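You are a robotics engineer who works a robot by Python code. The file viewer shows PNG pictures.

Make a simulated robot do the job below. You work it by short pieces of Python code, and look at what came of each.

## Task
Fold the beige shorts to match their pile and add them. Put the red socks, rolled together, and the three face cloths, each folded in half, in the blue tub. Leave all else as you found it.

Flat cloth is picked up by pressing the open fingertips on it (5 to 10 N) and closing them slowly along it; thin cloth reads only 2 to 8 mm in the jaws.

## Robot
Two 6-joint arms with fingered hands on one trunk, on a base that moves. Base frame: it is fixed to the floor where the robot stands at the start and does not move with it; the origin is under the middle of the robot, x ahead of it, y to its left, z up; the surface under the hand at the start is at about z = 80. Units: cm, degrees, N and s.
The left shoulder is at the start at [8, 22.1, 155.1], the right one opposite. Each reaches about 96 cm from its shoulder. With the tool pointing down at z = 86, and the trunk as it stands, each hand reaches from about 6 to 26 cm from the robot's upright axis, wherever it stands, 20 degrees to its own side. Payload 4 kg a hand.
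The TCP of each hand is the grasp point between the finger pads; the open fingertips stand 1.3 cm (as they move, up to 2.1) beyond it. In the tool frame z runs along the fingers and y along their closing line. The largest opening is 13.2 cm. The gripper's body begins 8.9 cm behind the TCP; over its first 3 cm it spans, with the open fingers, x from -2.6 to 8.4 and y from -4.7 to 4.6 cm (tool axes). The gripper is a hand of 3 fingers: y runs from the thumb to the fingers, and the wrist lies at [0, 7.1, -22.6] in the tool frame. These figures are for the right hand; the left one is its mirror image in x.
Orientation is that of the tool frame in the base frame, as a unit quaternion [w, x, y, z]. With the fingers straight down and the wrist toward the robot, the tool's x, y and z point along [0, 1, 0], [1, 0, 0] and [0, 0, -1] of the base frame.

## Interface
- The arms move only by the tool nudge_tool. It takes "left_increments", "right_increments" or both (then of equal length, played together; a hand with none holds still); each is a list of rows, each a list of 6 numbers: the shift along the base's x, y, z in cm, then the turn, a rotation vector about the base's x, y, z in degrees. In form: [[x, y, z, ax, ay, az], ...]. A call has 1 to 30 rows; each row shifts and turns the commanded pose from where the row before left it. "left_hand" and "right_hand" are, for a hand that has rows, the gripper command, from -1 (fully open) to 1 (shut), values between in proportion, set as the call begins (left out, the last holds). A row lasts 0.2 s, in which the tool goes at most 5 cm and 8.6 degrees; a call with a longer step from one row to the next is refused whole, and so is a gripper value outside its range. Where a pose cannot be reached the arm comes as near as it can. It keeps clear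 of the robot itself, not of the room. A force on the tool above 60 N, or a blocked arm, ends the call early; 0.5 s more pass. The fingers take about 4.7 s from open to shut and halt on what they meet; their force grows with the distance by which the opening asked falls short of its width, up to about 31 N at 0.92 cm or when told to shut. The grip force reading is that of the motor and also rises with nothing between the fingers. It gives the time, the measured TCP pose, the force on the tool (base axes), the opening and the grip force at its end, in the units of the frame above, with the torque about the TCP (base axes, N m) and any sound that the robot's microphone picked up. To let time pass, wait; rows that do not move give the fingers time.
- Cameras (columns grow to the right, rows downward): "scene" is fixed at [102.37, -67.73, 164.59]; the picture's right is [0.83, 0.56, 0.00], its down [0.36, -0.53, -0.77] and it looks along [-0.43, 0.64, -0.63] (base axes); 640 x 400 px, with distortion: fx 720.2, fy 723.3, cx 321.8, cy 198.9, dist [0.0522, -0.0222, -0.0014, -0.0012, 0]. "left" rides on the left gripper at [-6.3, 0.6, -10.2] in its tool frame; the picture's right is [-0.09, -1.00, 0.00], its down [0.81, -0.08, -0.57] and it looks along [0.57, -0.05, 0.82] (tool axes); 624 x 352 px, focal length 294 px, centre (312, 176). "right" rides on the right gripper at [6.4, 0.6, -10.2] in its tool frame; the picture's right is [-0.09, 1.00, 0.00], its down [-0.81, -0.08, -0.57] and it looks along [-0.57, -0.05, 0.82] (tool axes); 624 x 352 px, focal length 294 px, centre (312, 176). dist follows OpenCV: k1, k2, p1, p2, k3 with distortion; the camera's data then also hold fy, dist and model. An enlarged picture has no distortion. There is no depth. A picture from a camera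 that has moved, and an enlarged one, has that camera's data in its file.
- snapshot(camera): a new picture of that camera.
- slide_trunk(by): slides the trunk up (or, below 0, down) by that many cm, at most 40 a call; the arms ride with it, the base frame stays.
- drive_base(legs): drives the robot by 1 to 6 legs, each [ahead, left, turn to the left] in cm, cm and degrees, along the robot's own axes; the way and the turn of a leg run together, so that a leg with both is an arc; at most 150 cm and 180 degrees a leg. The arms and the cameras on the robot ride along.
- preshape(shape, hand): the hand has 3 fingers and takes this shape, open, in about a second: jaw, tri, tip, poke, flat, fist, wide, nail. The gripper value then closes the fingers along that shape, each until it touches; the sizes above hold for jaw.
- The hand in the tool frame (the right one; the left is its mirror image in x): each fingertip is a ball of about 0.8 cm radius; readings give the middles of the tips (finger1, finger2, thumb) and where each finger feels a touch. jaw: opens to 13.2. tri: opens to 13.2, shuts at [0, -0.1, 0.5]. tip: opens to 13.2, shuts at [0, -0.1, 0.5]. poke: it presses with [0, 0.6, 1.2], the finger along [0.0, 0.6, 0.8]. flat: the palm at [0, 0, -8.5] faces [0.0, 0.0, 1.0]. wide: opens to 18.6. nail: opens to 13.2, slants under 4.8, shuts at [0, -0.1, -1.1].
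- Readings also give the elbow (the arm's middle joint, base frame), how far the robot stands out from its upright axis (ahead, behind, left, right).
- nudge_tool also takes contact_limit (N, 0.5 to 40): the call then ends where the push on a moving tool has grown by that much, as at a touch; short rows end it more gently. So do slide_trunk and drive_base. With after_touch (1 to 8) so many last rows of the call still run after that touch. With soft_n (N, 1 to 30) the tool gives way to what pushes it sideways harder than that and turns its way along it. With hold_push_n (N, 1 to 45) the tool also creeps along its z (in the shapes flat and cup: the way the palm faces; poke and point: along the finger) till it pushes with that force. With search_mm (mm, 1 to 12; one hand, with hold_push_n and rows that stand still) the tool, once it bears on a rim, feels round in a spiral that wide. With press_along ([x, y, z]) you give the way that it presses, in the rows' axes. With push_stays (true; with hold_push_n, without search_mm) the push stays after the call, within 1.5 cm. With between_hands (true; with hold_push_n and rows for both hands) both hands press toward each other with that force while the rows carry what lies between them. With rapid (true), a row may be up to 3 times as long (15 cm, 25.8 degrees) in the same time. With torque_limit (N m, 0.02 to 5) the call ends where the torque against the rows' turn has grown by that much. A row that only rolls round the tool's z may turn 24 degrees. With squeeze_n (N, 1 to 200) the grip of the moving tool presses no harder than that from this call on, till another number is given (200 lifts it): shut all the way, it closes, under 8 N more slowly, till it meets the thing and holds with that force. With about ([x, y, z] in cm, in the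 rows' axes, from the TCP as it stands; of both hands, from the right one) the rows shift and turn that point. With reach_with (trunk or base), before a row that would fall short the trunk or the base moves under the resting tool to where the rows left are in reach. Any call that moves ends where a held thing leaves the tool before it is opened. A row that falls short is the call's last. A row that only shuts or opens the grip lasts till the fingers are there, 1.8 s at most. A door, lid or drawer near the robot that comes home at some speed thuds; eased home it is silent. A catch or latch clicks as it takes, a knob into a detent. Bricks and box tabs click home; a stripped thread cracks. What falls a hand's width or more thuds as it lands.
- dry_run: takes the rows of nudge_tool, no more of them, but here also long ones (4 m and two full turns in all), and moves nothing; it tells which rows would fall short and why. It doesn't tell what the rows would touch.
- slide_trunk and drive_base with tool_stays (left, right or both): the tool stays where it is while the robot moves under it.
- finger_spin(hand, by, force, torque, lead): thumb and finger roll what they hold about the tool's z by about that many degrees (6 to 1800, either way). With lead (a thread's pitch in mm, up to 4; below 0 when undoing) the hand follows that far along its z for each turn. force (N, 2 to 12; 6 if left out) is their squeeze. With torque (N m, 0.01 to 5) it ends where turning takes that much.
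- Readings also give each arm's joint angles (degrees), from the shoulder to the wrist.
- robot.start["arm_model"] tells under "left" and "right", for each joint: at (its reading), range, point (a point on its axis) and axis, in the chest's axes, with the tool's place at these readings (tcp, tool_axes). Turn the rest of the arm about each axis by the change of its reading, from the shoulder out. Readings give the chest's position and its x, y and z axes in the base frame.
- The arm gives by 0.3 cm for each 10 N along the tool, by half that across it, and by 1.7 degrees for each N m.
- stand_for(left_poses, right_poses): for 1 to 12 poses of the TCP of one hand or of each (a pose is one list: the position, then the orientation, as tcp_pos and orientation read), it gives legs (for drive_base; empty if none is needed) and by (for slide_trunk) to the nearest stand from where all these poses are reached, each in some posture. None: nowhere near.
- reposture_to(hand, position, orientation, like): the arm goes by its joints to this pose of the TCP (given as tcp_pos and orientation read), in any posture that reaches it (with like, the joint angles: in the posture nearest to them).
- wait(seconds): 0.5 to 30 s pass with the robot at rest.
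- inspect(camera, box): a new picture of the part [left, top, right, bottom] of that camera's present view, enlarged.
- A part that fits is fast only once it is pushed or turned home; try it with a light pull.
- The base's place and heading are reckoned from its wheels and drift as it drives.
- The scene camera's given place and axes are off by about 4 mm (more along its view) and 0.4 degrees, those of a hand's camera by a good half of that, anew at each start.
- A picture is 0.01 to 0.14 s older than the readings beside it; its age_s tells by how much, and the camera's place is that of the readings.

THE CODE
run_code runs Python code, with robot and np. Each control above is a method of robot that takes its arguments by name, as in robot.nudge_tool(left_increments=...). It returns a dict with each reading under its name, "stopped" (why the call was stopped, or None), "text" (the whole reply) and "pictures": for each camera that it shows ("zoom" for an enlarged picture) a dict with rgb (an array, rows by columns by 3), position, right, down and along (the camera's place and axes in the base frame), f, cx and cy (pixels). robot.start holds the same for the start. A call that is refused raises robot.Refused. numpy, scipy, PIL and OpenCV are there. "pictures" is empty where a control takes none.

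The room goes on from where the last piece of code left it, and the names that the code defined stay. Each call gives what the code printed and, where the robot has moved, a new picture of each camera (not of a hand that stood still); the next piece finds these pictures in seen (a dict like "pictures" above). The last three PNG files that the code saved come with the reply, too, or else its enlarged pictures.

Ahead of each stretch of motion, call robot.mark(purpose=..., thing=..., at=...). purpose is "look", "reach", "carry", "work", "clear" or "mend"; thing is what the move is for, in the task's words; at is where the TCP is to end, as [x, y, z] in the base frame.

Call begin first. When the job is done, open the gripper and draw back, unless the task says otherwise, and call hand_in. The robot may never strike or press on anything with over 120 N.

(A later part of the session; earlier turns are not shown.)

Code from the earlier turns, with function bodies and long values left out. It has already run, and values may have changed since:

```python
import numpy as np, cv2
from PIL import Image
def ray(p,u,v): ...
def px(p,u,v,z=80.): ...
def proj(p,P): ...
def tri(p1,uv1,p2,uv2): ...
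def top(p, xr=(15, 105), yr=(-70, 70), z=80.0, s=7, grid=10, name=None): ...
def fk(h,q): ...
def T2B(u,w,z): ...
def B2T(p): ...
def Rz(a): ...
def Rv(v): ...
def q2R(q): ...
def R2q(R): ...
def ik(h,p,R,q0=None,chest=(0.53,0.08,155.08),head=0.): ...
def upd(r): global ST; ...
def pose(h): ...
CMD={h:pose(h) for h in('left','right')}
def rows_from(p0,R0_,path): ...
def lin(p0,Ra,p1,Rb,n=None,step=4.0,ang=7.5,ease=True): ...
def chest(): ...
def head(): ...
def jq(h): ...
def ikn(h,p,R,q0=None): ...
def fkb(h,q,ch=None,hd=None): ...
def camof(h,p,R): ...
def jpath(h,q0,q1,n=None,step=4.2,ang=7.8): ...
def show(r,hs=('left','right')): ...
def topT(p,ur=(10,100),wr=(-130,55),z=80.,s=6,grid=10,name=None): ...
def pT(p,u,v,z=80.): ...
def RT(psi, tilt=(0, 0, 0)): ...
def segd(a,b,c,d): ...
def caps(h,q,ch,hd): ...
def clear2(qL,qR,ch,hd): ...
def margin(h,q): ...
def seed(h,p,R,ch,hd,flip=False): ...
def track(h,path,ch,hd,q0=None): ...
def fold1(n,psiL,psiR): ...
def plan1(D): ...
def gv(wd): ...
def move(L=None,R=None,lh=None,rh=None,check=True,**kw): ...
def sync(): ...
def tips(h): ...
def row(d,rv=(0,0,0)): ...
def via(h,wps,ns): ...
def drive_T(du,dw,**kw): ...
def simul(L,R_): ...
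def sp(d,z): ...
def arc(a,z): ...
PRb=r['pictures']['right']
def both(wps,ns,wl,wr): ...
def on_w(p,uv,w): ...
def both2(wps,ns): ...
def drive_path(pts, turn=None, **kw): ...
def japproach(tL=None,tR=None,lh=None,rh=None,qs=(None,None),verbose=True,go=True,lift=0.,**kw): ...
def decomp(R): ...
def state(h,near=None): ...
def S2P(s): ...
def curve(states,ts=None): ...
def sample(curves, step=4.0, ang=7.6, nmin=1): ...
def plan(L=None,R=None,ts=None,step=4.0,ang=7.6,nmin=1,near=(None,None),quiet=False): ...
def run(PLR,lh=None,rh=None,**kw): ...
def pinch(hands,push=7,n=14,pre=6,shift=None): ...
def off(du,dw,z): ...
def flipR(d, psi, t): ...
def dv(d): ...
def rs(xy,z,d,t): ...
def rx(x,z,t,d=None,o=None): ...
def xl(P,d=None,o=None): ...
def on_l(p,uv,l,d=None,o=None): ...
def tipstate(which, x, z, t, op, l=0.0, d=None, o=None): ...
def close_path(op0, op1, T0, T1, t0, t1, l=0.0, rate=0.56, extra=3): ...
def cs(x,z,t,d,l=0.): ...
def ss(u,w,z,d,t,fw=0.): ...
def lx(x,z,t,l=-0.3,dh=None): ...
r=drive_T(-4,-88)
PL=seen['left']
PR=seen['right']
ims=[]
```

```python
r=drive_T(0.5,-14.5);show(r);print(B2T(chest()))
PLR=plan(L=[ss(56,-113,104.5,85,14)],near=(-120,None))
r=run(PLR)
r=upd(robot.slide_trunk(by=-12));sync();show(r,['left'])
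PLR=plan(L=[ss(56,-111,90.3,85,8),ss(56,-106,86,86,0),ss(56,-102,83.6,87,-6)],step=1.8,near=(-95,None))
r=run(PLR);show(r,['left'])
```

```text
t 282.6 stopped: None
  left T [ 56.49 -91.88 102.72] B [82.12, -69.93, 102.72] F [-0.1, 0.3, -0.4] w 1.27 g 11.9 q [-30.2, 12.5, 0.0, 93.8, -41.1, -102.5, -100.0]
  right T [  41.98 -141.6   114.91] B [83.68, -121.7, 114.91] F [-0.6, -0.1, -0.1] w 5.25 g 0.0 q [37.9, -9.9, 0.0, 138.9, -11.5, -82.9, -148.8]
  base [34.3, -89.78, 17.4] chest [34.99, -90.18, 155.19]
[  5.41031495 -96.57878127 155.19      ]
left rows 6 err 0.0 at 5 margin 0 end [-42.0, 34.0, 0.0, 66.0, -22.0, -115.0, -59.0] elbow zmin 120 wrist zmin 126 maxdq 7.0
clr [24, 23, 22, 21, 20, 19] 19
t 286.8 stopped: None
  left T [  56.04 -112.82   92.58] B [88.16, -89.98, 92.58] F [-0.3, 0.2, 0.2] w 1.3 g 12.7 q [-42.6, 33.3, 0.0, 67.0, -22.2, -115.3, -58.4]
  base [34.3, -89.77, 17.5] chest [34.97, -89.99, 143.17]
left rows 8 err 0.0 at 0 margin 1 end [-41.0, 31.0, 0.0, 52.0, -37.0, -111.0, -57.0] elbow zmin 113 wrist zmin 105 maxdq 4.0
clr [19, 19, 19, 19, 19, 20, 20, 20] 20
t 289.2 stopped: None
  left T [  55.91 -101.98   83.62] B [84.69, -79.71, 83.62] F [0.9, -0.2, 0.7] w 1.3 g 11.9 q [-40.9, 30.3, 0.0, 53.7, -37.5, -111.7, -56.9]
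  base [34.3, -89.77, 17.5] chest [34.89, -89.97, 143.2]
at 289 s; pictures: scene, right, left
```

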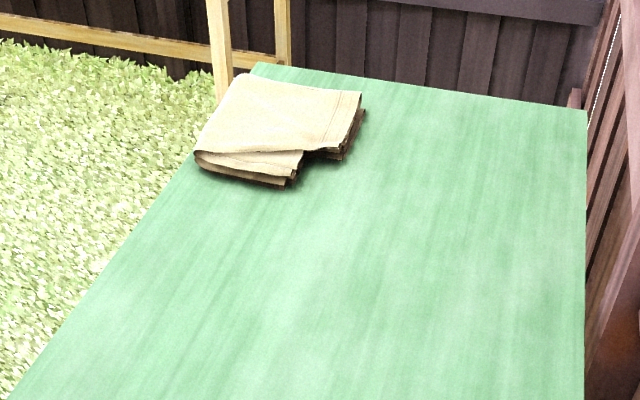

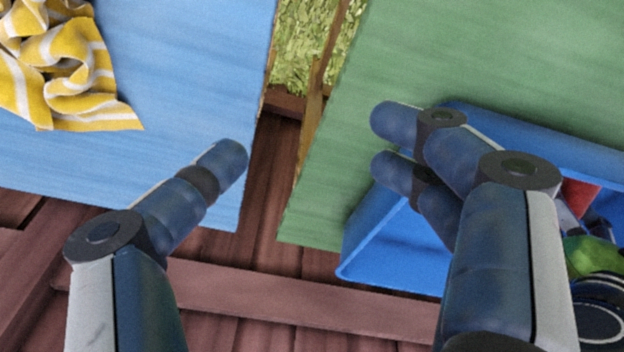

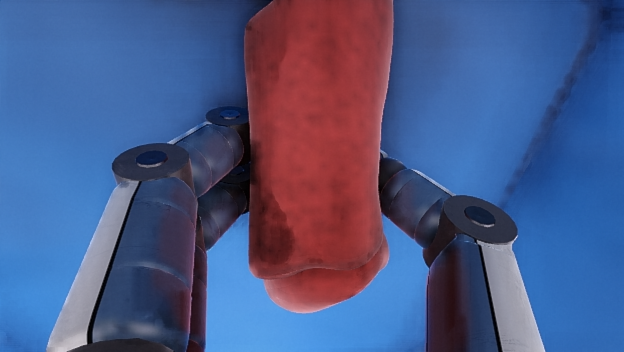

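```python
robot.mark(purpose='clear',thing='rolled red socks',at=T2B(52,-97,102).tolist())
r=move([CMD['left']]*14,None,gv(9.5),squeeze_n=200)
PLR=plan(L=[ss(55.8,-101.8,91,82,-2,2),ss(52,-97,101,62,0,5)],step=3.5,near=(-95,None))
r=run(PLR);show(r,['left'])
```

```text
left rows 6 err 1.7 at 3 margin 0 end [-40.0, 13.0, 0.0, 109.0, -49.0, -115.0, -102.0] elbow zmin 108 wrist zmin 109 maxdq 10.0
clr [20, 21, 21, 21, 21, 21] 21
DRY: left hand would fall short: row 2, 3, 4, 5 (row 2: joint 5 at its end (1 is at the shoulder); short by 2.9 cm and 3.0 degrees; the last pose is in reach with the trunk moved by 5.0 cm; with reach_with the robot looks for a place from which the rows are in reach)
left fingertips at the last pose, as now bent (base frame): [[77.3, -81.4, 100.2], [79.7, -81.9, 100.4], [80.4, -70.6, 100.8]]
Traceback (most recent call last):
  File "code97", line 5, in <module>
    r=run(PLR);show(r,['left'])
  File "code57", line 49, in run
    return move(L,R_,lh,rh,**kw)
  File "code17", line 10, in move
    print('DRY:',d['text']); raise RuntimeError('falls short')
                             ^^^^^^^^^^^^^^^^^^^^^^^^^^^^^^^^^
RuntimeError: falls short
at 293 s; pictures: scene, left
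```

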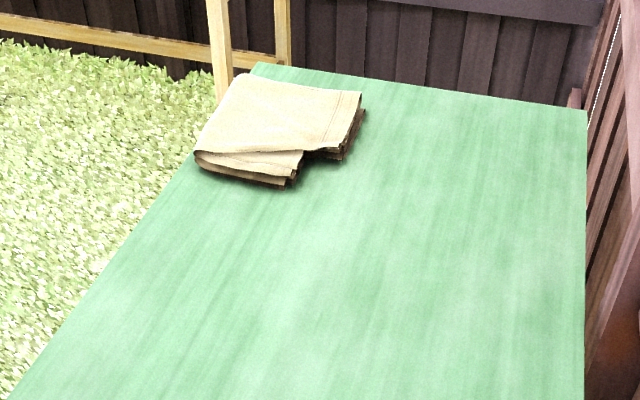

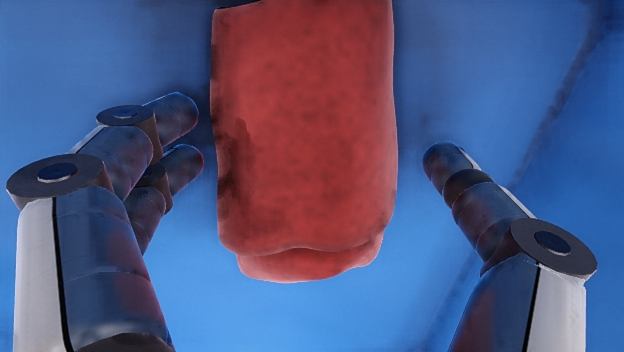

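```python
r=upd(robot.slide_trunk(by=12));sync();show(r,['left'])
r=robot.snapshot(camera='left');a=topT(r['pictures']['left'],ur=(45,85),wr=(-128,-85),z=83,s=14,grid=5,name='a.png')
```

```text
t 295.2 stopped: None
  left T [  55.95 -101.96   95.53] B [84.72, -79.68, 95.53] F [0.6, 0.2, -0.8] w 9.53 g 0.0 q [-41.0, 30.3, 0.0, 53.6, -37.6, -111.7, -56.9]
  base [34.3, -89.77, 17.5] chest [34.96, -89.98, 155.14]
at 295 s; pictures: scene, right, left, a.png
```

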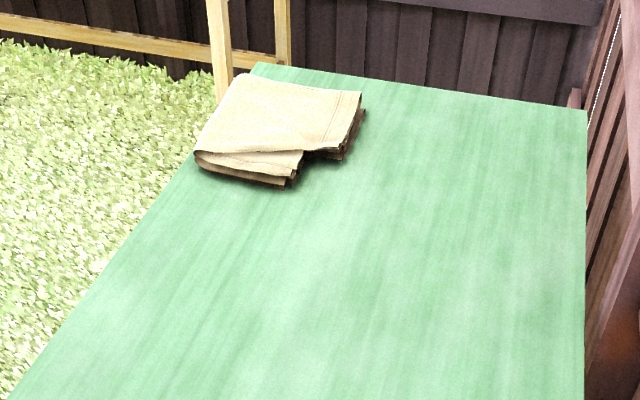

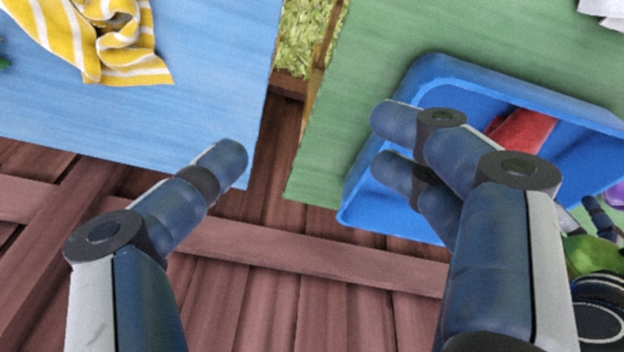

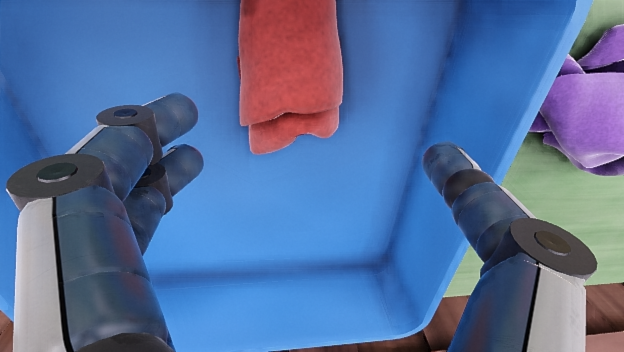

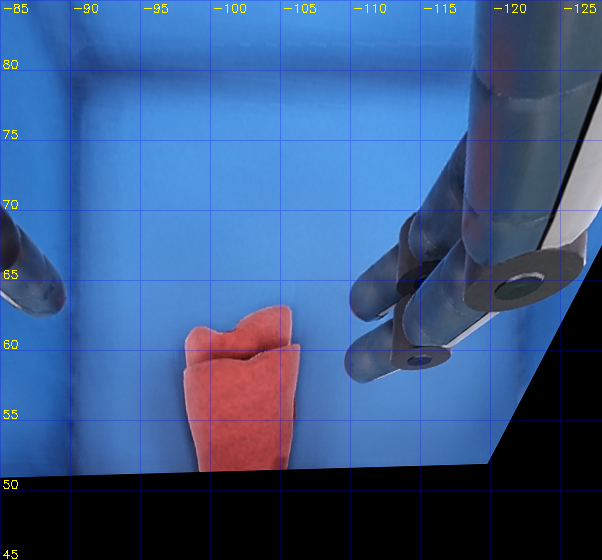

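```python
robot.mark(purpose='reach',thing='face cloths',at=T2B(30,-92,106).tolist())
r=drive_T(-2,34);show(r);print(B2T(chest()))
PLR=plan(L=[(52,-60,102,-120,0,-10),(50,-58,104,-145,0,-10)],R=[(34,-100,111,100,0,-12),(29,-93,106,90,0,-12)],near=(-95,110))
r=run(PLR,lh=-1,rh=-1);show(r)
```

```text
t 298.0 stopped: None
  left T [ 54.14 -67.62  95.54] B [72.39, -47.58, 95.54] F [0.7, 0.5, 0.3] w 9.53 g 0.2 q [-40.9, 30.3, 0.0, 53.6, -37.6, -111.7, -56.9]
  right T [  40.12 -107.02  115.04] B [71.23, -89.38, 115.04] F [-0.3, -0.2, -0.2] w 5.25 g 0.1 q [37.9, -9.9, 0.0, 139.0, -11.6, -83.0, -148.9]
  base [22.13, -58.0, 17.2] chest [22.59, -57.69, 155.15]
[  3.6571763  -61.84714433 155.15      ]
left rows 8 err 0.0 at 6 margin 4 end [-37.0, -2.0, 0.0, 110.0, -44.0, -87.0, -112.0] elbow zmin 118 wrist zmin 119 maxdq 15.0
right rows 8 err 0.0 at 7 margin 3 end [7.0, -39.0, 0.0, 143.0, -38.0, -87.0, -97.0] elbow zmin 118 wrist zmin 128 maxdq 10.0
clr [21, 22, 22, 21, 20, 19, 18, 17] 17
DRY: right hand would fall short: row 5, 6, 7, 8 (row 5: the arm would meet the robot's body; short by 1.9 cm and 2.0 degrees; another posture of the arm reaches the last pose; with reach_with the robot looks for a place from which the rows are in reach)
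left fingertips at the last pose, as now bent (base frame): [[61.4, -43.4, 102.6], [63.2, -45.0, 102.8], [68.9, -35.3, 104.4]]
right fingertips at the last pose, as now bent (base frame): [[54.3, -76.7, 105.2], [56.5, -75.9, 105.7], [57.5, -82.9, 105.6]]
Traceback (most recent call last):
  File "code99", line 5, in <module>
    r=run(PLR,lh=-1,rh=-1);show(r)
  File "code57", line 49, in run
    return move(L,R_,lh,rh,**kw)
  File "code17", line 10, in move
    print('DRY:',d['text']); raise RuntimeError('falls short')
                             ^^^^^^^^^^^^^^^^^^^^^^^^^^^^^^^^^
RuntimeError: falls short
at 298 s; pictures: scene, right, left
```

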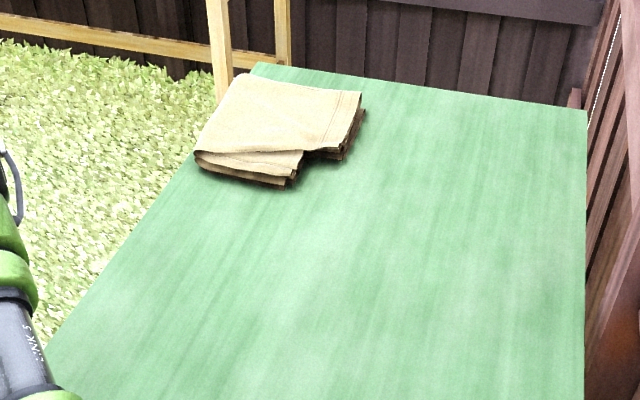

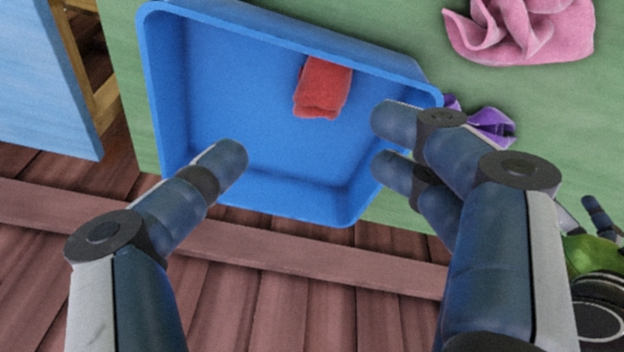

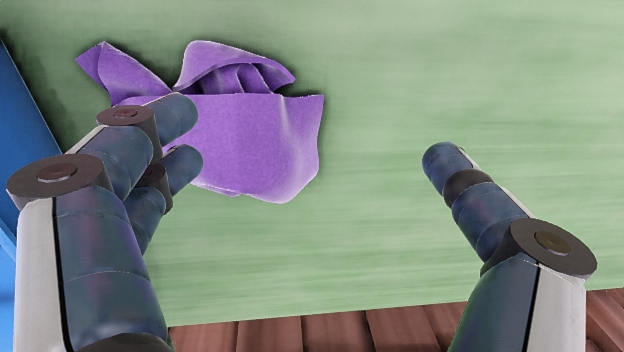

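```python
PLp=seen['left']
r=robot.inspect(camera='left',box=[55,25,345,215]);Zp=r['pictures']['zoom'];Image.fromarray(Zp['rgb']).resize((1248,704),Image.BICUBIC).save('a.png')
a=topT(PLp,ur=(48,74),wr=(-90,-60),z=80.8,s=28,grid=2,name='b.png')
r=robot.inspect(camera='right',box=[430,0,624,110]);Image.fromarray(r['pictures']['zoom']['rgb']).resize((1248,704),Image.BICUBIC).save('c.png')
print(B2T(tri(PLp,(325,95),PRb,proj(PRb,T2B(57,-66.5,80.8)))[0]))
```

```text
[ 57.47507897 -65.43302017  80.0530349 ]
at 298 s; pictures: a.png, b.png, c.png
```

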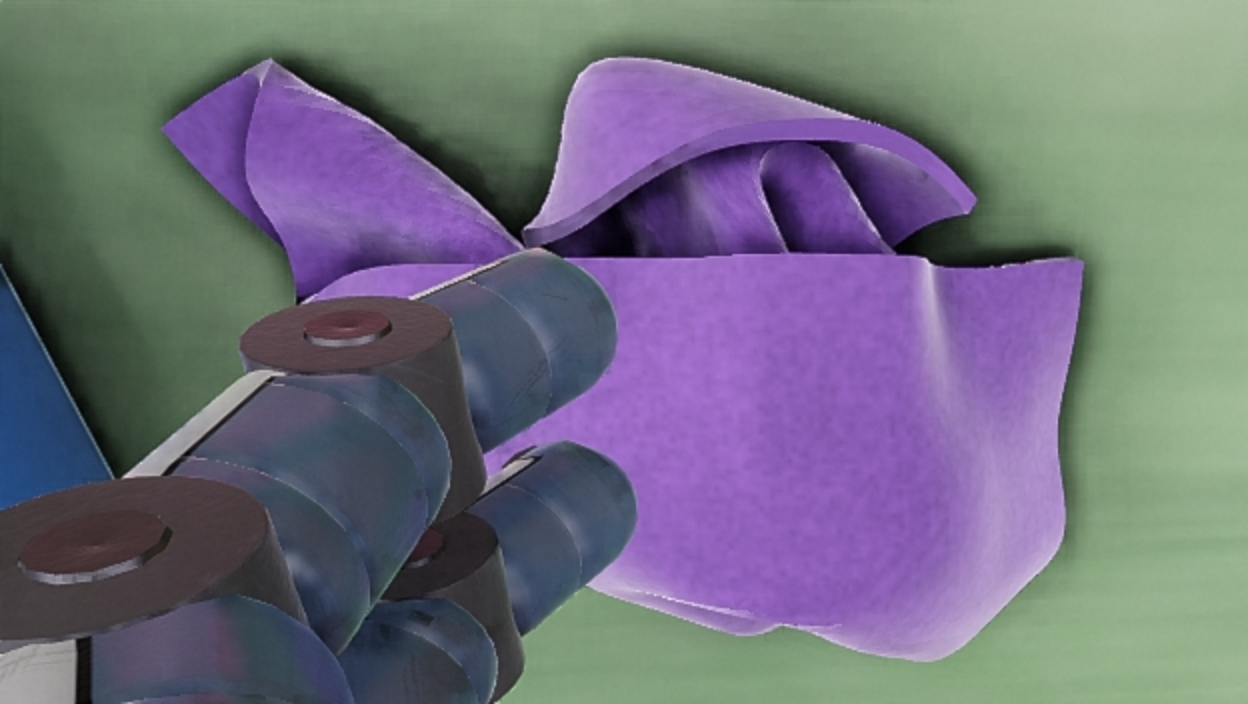

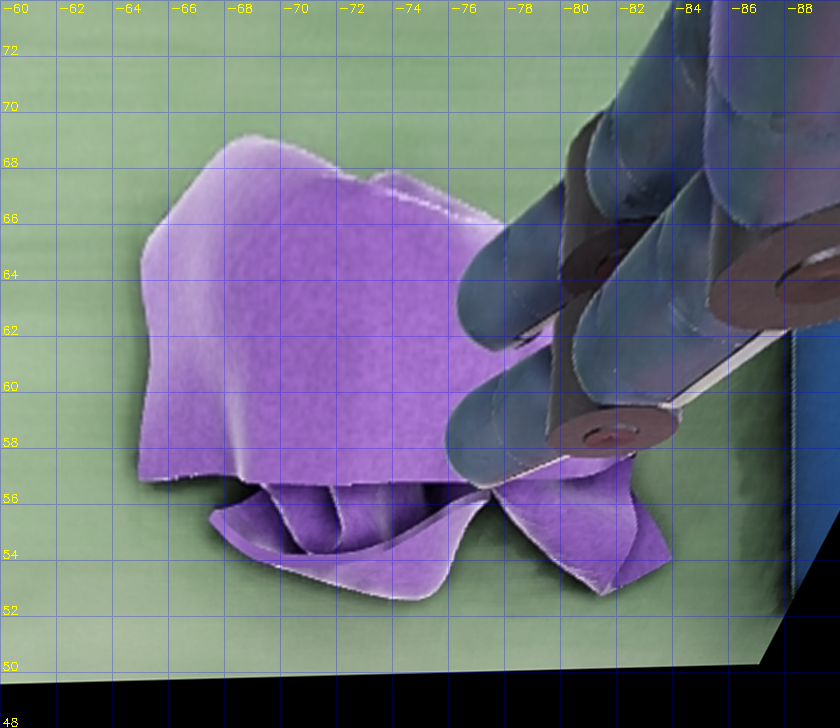

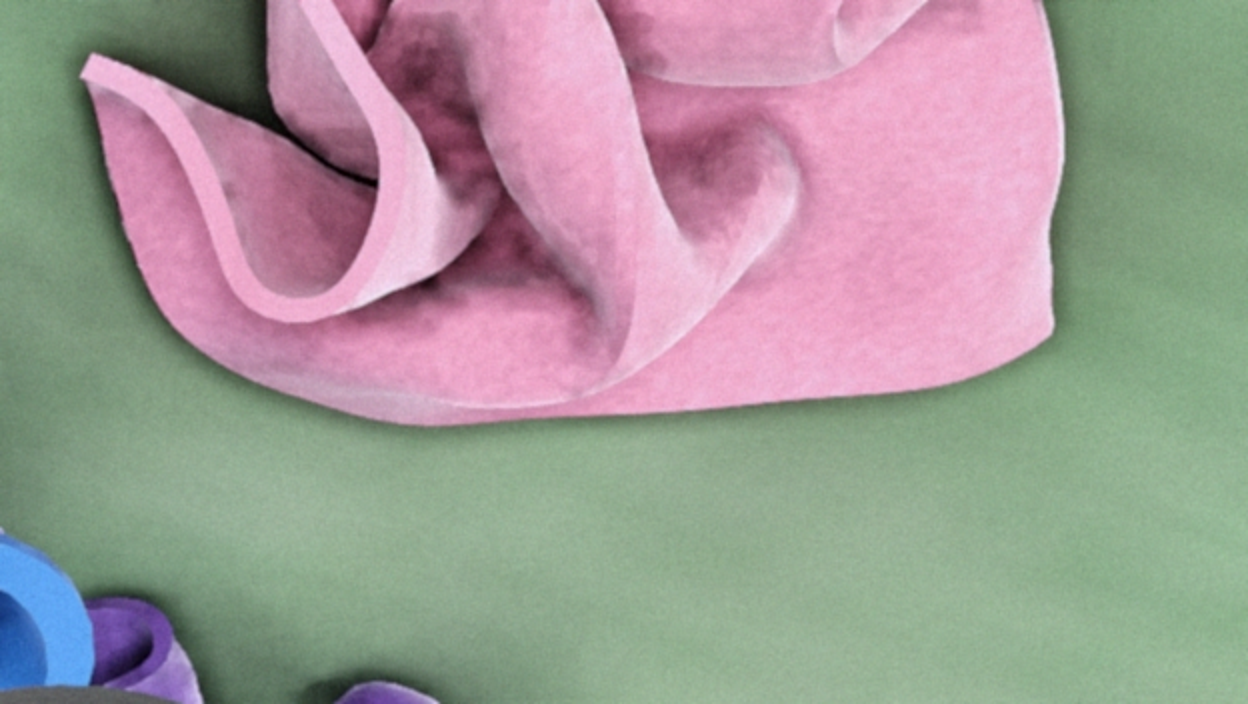

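```python
robot.mark(purpose='reach',thing='purple face cloth (free corner)',at=T2B(59.7,-66.9,82).tolist())
PLR=plan(L=[(59.7,-66.9,92,-178)],R=[(42,-90,109,148)],near=(-95,110))
r=run(PLR,lh=gv(3.3),rh=gv(9))
r=upd(robot.slide_trunk(by=-6));sync();show(r)
```

```text
left rows 12 err 0.0 at 11 margin 8 end [-33.0, 18.0, 0.0, 67.0, -27.0, -55.0, -135.0] elbow zmin 121 wrist zmin 115 maxdq 8.0
right rows 12 err 0.0 at 6 margin 8 end [4.0, -16.0, 0.0, 135.0, -17.0, -83.0, -156.0] elbow zmin 118 wrist zmin 132 maxdq 3.0
clr [20, 20, 19, 18, 18, 17, 16, 15, 15, 14, 14, 14] 14
t 302.3 stopped: None
  left T [ 59.69 -66.96  86.05] B [77.46, -45.24, 86.05] F [-0.1, 0.4, 0.5] w 3.3 g 0.1 q [-33.1, 17.8, 0.0, 68.8, -27.5, -55.3, -134.6]
  right T [ 41.99 -90.08 103.06] B [67.77, -72.7, 103.06] F [-0.6, -0.2, 0.3] w 8.95 g 0.0 q [4.5, -16.2, 0.0, 136.0, -16.7, -83.0, -156.7]
  base [22.13, -58.01, 17.2] chest [22.63, -57.82, 149.11]
at 302 s; pictures: scene, right, left
```

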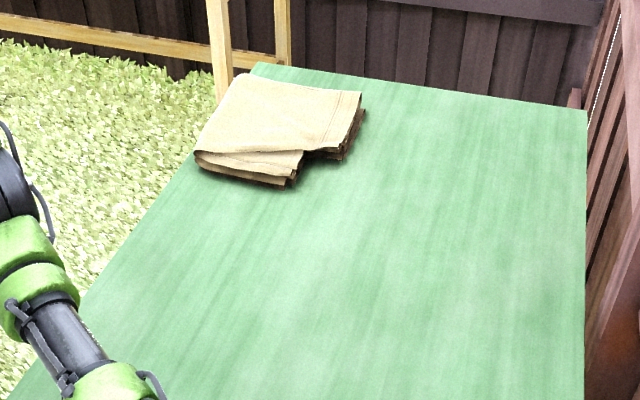

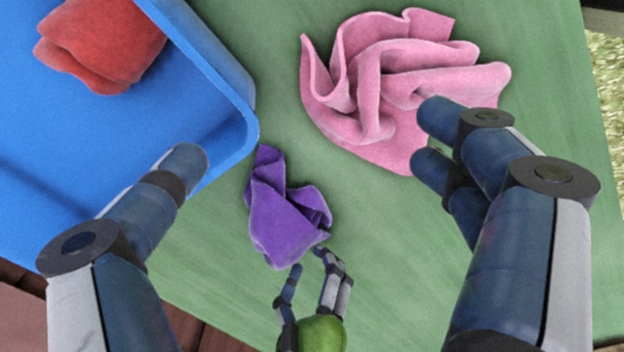

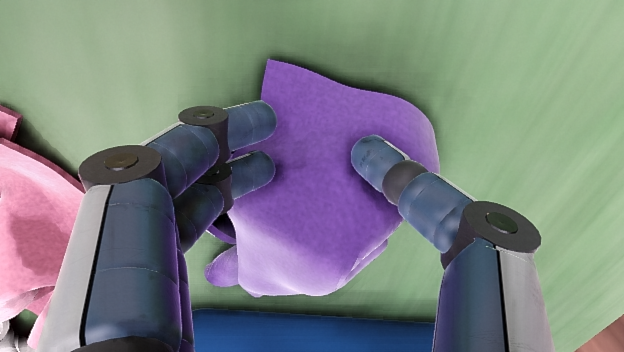

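```python
PL=seen['left'];PRk=seen['right']
print(B2T(tri(PL,(268,58),PLp,(325,95))[0]),tri(PL,(268,58),PLp,(325,95))[1])
for z in (80.5,81.5): print(z,[pT(PL,*uv,z).tolist() for uv in[(268,58),(262,98),(310,70),(350,86),(400,97),(432,125)]])
r=robot.inspect(camera='right',box=[215,125,385,290]);Image.fromarray(r['pictures']['zoom']['rgb']).resize((1248,704),Image.BICUBIC).save('a.png')
r=robot.inspect(camera='right',box=[280,0,540,190]);Zk=r['pictures']['zoom'];Image.fromarray(Zk['rgb']).resize((1248,704),Image.BICUBIC).save('b.png')
```

```text
[ 57.12754908 -64.66915734  80.16576954] 0.06230120573993101
80.5 [[57.1, -64.6, 80.5], [56.9, -66.7, 80.5], [59.3, -64.9, 80.5], [61.6, -65.4, 80.5], [64.4, -65.7, 80.5], [66.8, -67.1, 80.5]]
81.5 [[57.3, -64.3, 81.5], [57.0, -66.3, 81.5], [59.3, -64.6, 81.5], [61.4, -65.1, 81.5], [64.1, -65.4, 81.5], [66.3, -66.7, 81.5]]
at 302 s; pictures: a.png, b.png
```

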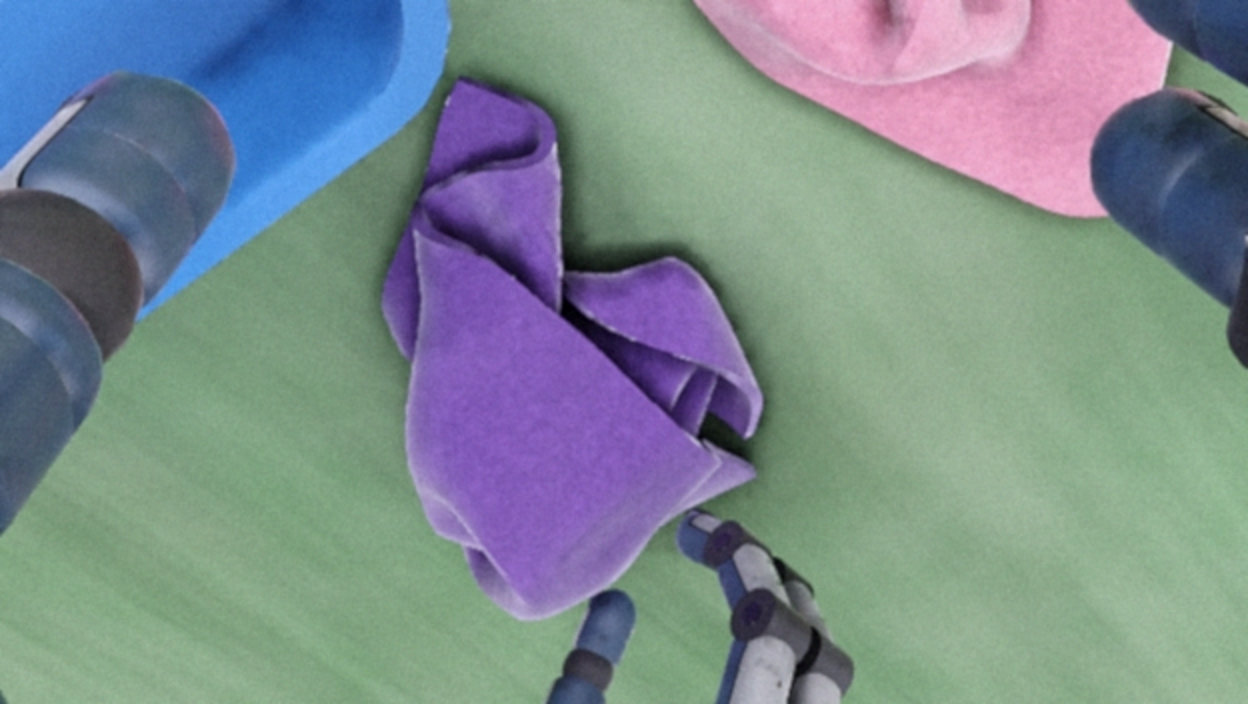

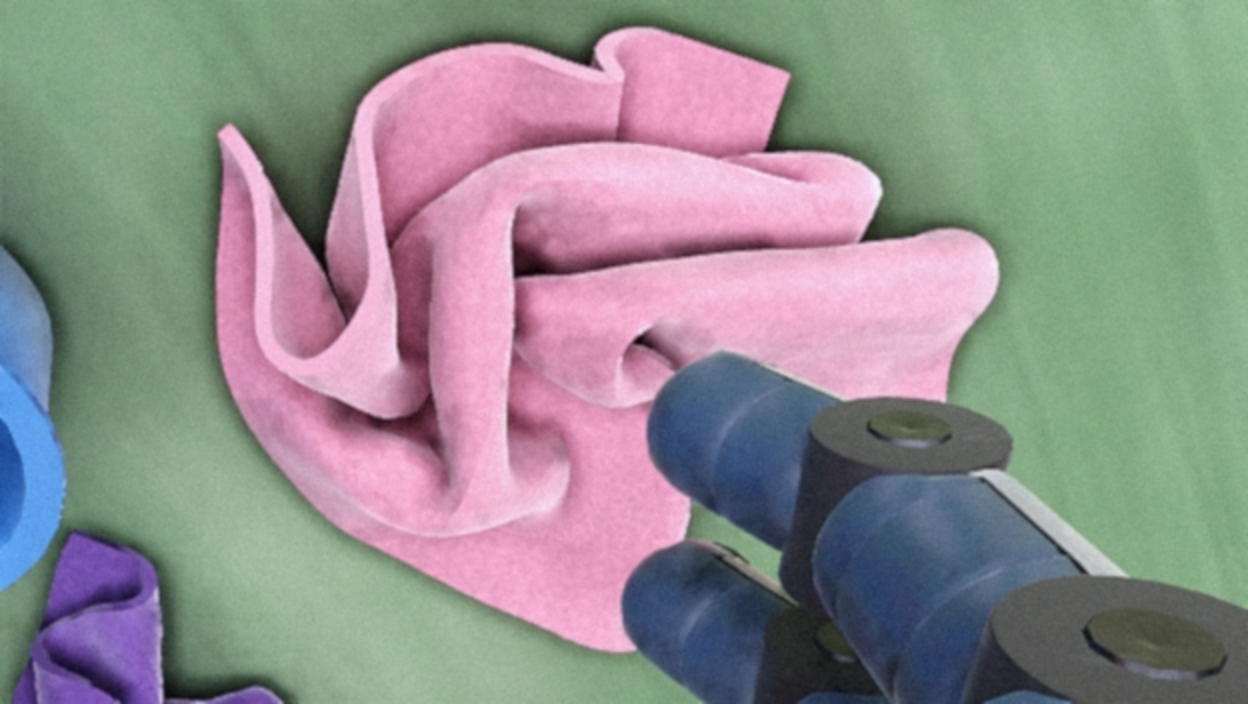

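```python
r=run(plan(L=[(60.0,-66.5,82.6,-178)],step=1.6,quiet=True))
r=pinch(['left'],push=7,n=10,pre=6);show(r,['left'])
r=robot.snapshot(camera='left');Image.fromarray(r['pictures']['left']['rgb']).save('a.png')
robot.mark(purpose='work',thing='purple face cloth: spread it out',at=T2B(47,-45,87).tolist())
r=run(plan(L=[(59,-64,87,-178),(53,-54,88,-176),(47,-45,86,-172)],R=[(42,-88,103,148),(42,-82,103,152),(42,-76,103,156)],step=2.5));show(r)
```

```text
pressed at {'left': 81.87} [[-0.3, 0.8, 6.2]]
t 309.0 stopped: None
  left T [ 60.06 -66.57  81.67] B [77.69, -44.75, 81.67] F [-0.8, 0.3, 6.9] w 0.88 g 31.0 q [-32.3, 20.2, 0.0, 57.5, -30.4, -47.3, -130.0]
  base [22.13, -58.01, 17.2] chest [22.52, -57.84, 149.15]
left rows 12 err 0.0 at 11 margin 17 end [-11.0, -14.0, 0.0, 104.0, -16.0, -54.0, -155.0] elbow zmin 112 wrist zmin 107 maxdq 7.0
right rows 12 err 0.0 at 2 margin 12 end [-25.0, -13.0, 0.0, 132.0, -29.0, -91.0, -140.0] elbow zmin 112 wrist zmin 126 maxdq 3.0
clr [15, 14, 14, 14, 15, 15, 16, 16, 17, 17, 18, 18] 18
t 312.8 stopped: None
  left T [ 46.95 -44.92  85.75] B [58.53, -28.21, 85.75] F [0.6, -0.6, 0.2] w 0.82 g 31.0 q [-11.0, -14.2, 0.0, 104.7, -15.5, -53.1, -155.1]
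  right T [ 41.96 -75.97 103.04] B [63.38, -59.29, 103.04] F [-0.3, -0.4, 0.1] w 8.95 g 0.0 q [-25.4, -12.9, 0.0, 133.0, -29.3, -91.4, -139.6]
  base [22.13, -58.01, 17.2] chest [22.5, -57.75, 149.14]
at 313 s; pictures: scene, right, left, a.png
```

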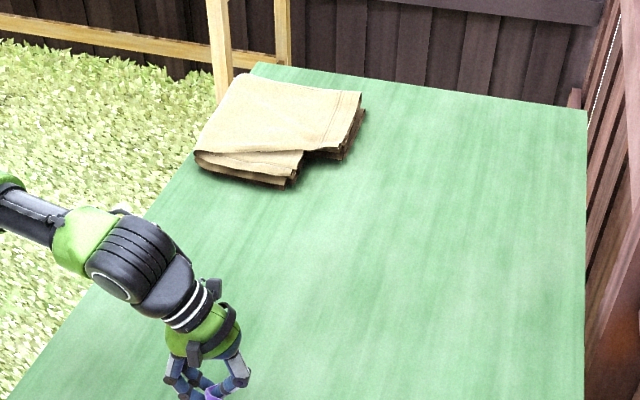

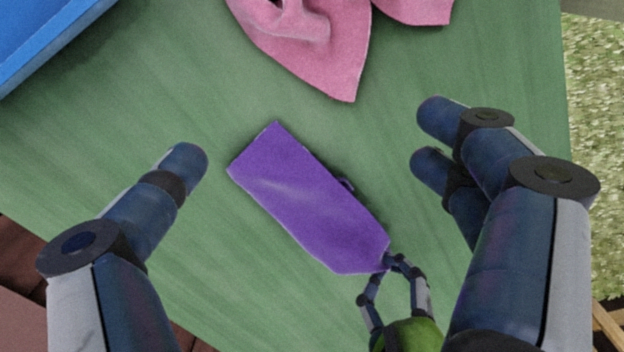

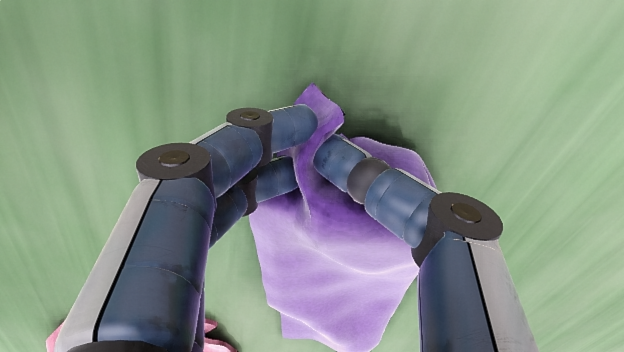

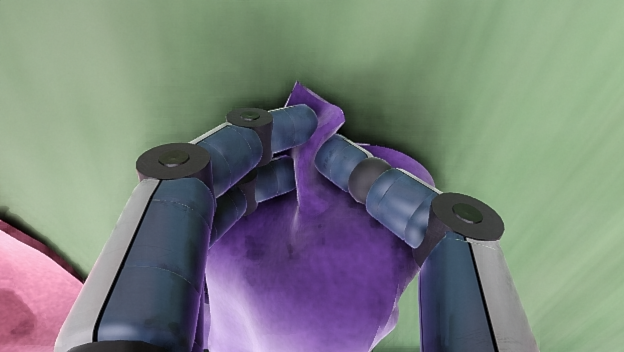

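```python
PR=seen['right']
r=robot.inspect(camera='right',box=[210,100,430,290]);Z=r['pictures']['zoom'];Image.fromarray(Z['rgb']).resize((1248,704),Image.BICUBIC).save('a.png')
a=topT(Z,ur=(40,70),wr=(-78,-40),z=80.5,s=24,grid=2,name='b.png')
print(pT(PR,276,121,80.4),pT(PR,228,168,80.8),pT(PR,355,101,80.4))
```

```text
[ 49.9 -70.9  80.4] [ 59.  -68.6  80.8] [ 40.6 -68.4  80.4]
at 313 s; pictures: a.png, b.png
```

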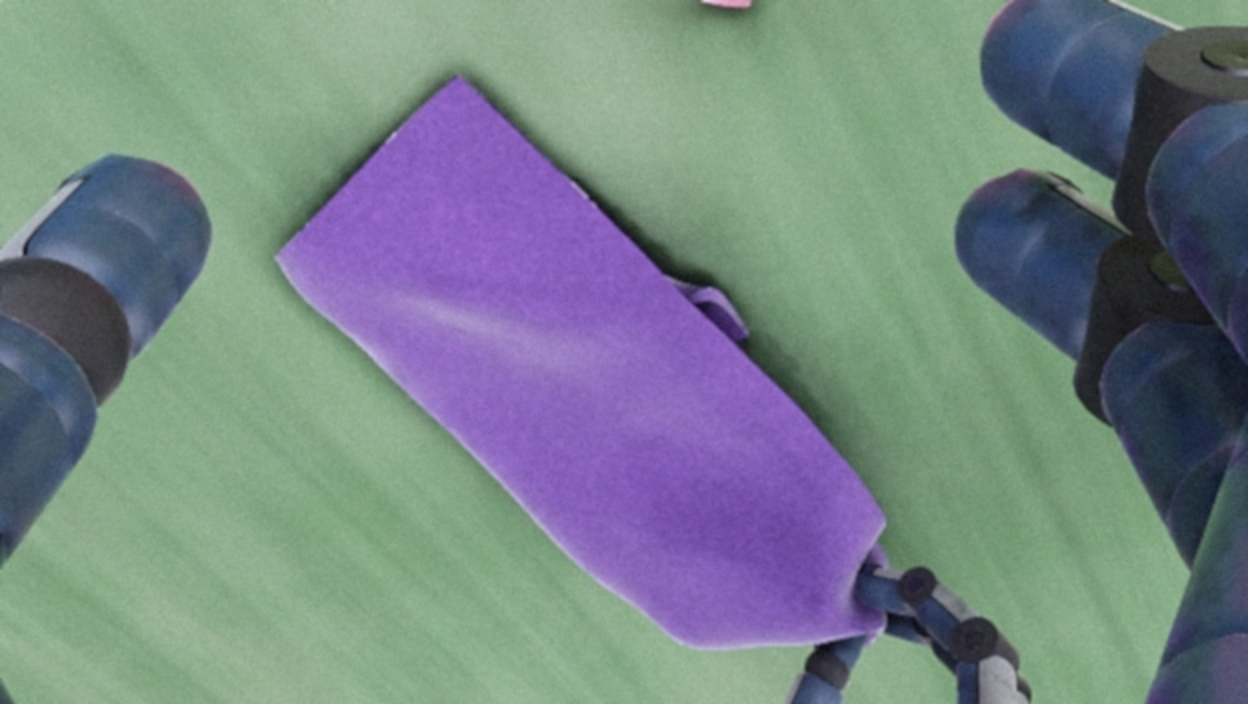

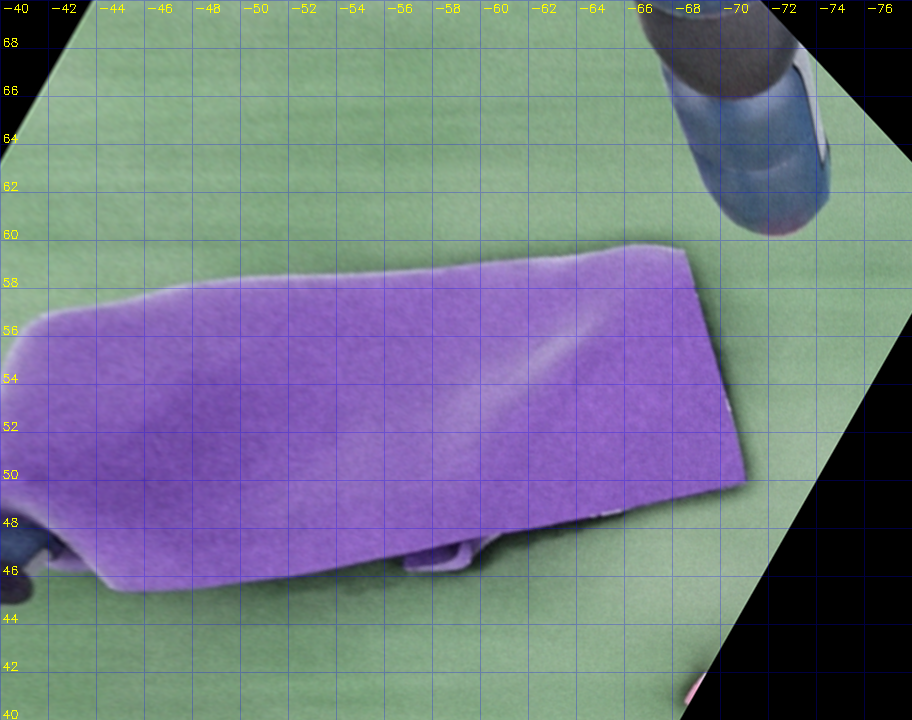

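```python
robot.mark(purpose='reach',thing='purple face cloth (second corner)',at=T2B(52.4,-68.5,82).tolist())
r=run(plan(R=[(50,-70,91,172),(52.4,-68.5,85.3,178)],ts=[2,3],step=2.5,ang=4),rh=gv(3.3));show(r,['right'])
```

```text
right rows 9 err 0.0 at 5 margin 19 end [-25.0, -0.0, 0.0, 90.0, -21.0, -55.0, -147.0] elbow zmin 111 wrist zmin 108 maxdq 5.0
clr [17, 16, 15, 14, 13, 12, 12, 11, 11] 11
t 315.1 stopped: None
  right T [ 52.41 -68.55  85.33] B [71.03, -49.0, 85.33] F [-1.1, -0.2, 0.1] w 3.25 g 0.0 q [-25.5, -0.7, 0.0, 90.9, -20.6, -55.1, -146.9]
  base [22.13, -58.01, 17.2] chest [22.53, -57.71, 149.14]
at 315 s; pictures: scene, right
```

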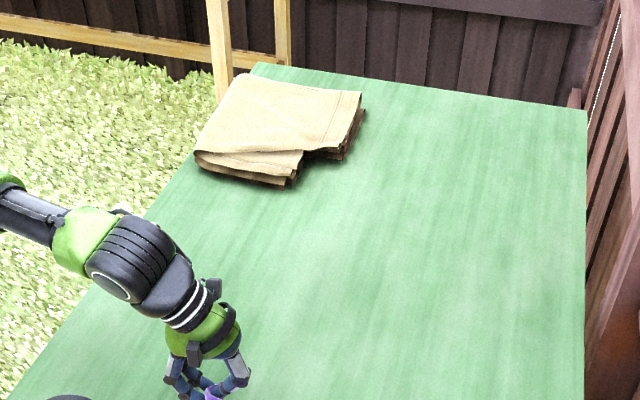

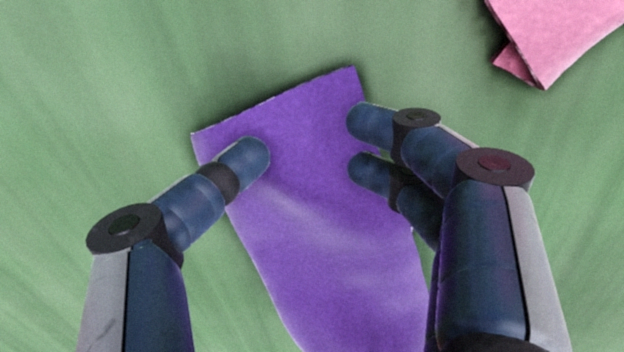

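```python
PR2=seen['right']
Bp=B2T(tri(PR2,(355,65),Z,(459/2,75/2))[0]);Fp=B2T(tri(PR2,(191,133),Z,(276/2,259/2))[0]);print(Bp,Fp,pT(PR2,355,65,80.6),pT(PR2,366,100,80.6),pT(PR2,270,100,80.8))
```

```text
[ 50.03223265 -70.78455195  80.09961334] [ 58.57331042 -68.98437144  82.14541212] [ 50.1 -70.8  80.6] [ 49.6 -68.9  80.6] [ 54.5 -69.7  80.8]
at 315 s; pictures: none, as the robot has not moved
```

```python
r=run(plan(R=[(52.65,-68.3,82.6,179)],step=1.6,quiet=True))
r=pinch(['right'],push=7,n=10,pre=6);show(r,['right'])
robot.mark(purpose='work',thing='purple face cloth: lift it open',at=T2B(60,-80,113).tolist())
PLR=plan(L=[(50,-46,93,-172),(56,-51,106,-168),(60,-56.3,113,-166)],R=[(53,-69.3,92,176),(56.5,-74.5,106,170),(60,-80,113,166)],step=3.2)
r=run(PLR);show(r)
```

```text
pressed at {'right': 81.69} [[-0.8, -0.6, 6.3]]
t 321.6 stopped: None
  right T [ 52.66 -68.21  81.68] B [71.16, -48.6, 81.68] F [-1.0, -1.3, 7.0] w 0.0 g 31.3 q [-25.6, 0.8, 0.0, 83.0, -21.5, -48.8, -145.3]
  base [22.13, -58.01, 17.2] chest [22.44, -57.73, 149.15]
left rows 12 err 0.0 at 4 margin 14 end [-23.0, 22.0, 0.0, 110.0, -23.0, -97.0, -153.0] elbow zmin 112 wrist zmin 110 maxdq 5.0
right rows 12 err 0.0 at 8 margin 8 end [-9.0, 18.0, 0.0, 115.0, -14.0, -95.0, -164.0] elbow zmin 112 wrist zmin 107 maxdq 5.0
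clr [11, 10, 10, 10, 10, 9, 9, 9, 9, 9, 8, 8] 8
t 324.6 stopped: None
  left T [ 60.01 -56.38 112.92] B [74.5, -35.08, 112.92] F [0.2, 0.1, -1.5] w 0.8 g 31.8 q [-22.9, 21.1, 0.0, 111.0, -23.3, -97.8, -152.6]
  right T [ 59.98 -80.16 112.8 ] B [81.81, -57.7, 112.8] F [-0.1, 0.1, 0.1] w 0.0 g 30.7 q [-8.3, 17.3, 0.0, 116.7, -13.2, -95.7, -164.4]
  base [22.13, -58.01, 17.2] chest [22.75, -57.76, 149.14]
at 325 s; pictures: scene, right, left
```

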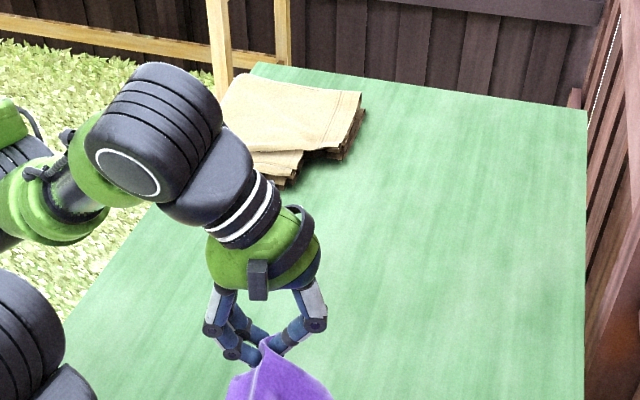

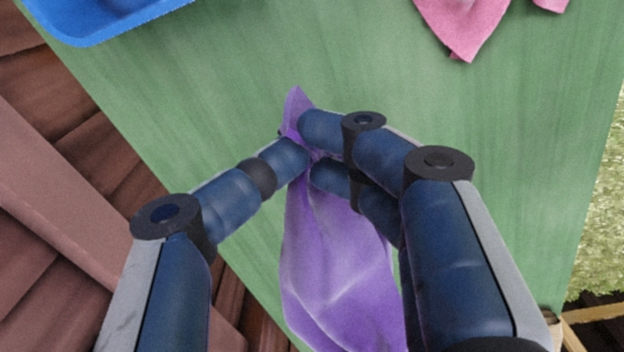

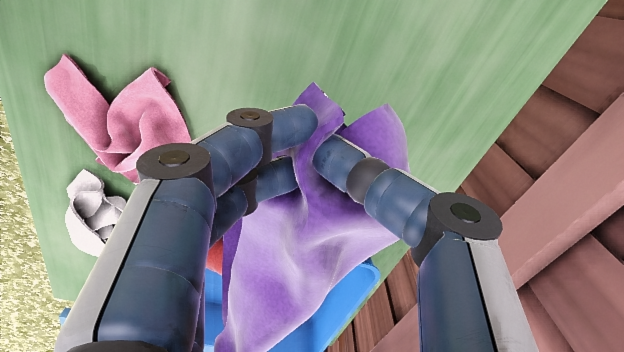

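```python
sync()
for h in ['left','right']:
    print(h, pose(h))
print(chest(), head())
ps={c:robot.snapshot(camera=c)['pictures'][c] for c in ['scene','left','right']}
from PIL import Image
for c in ps:
    Image.fromarray(ps[c]['rgb']).resize((ps[c]['rgb'].shape[1]*2,ps[c]['rgb'].shape[0]*2),Image.LANCZOS).save(f'{c}_now.png')
```

```text
left (array([ 74.5 , -35.08, 112.92]), array([[ 0.53143411, -0.84709742, -0.00193622],
       [-0.84709742, -0.53142611, -0.0035004 ],
       [ 0.00193622,  0.0035004 , -0.999992  ]]))
right (array([ 81.81, -57.7 , 112.8 ]), array([[ 0.07343742, -0.99729489, -0.00313664],
       [-0.99726293, -0.0734614 ,  0.00837104],
       [-0.00857882,  0.00251331, -0.99996004]]))
[ 22.75 -57.76 149.14] 17.21730689557004
at 326 s; pictures: scene_now.png, left_now.png, right_now.png
```

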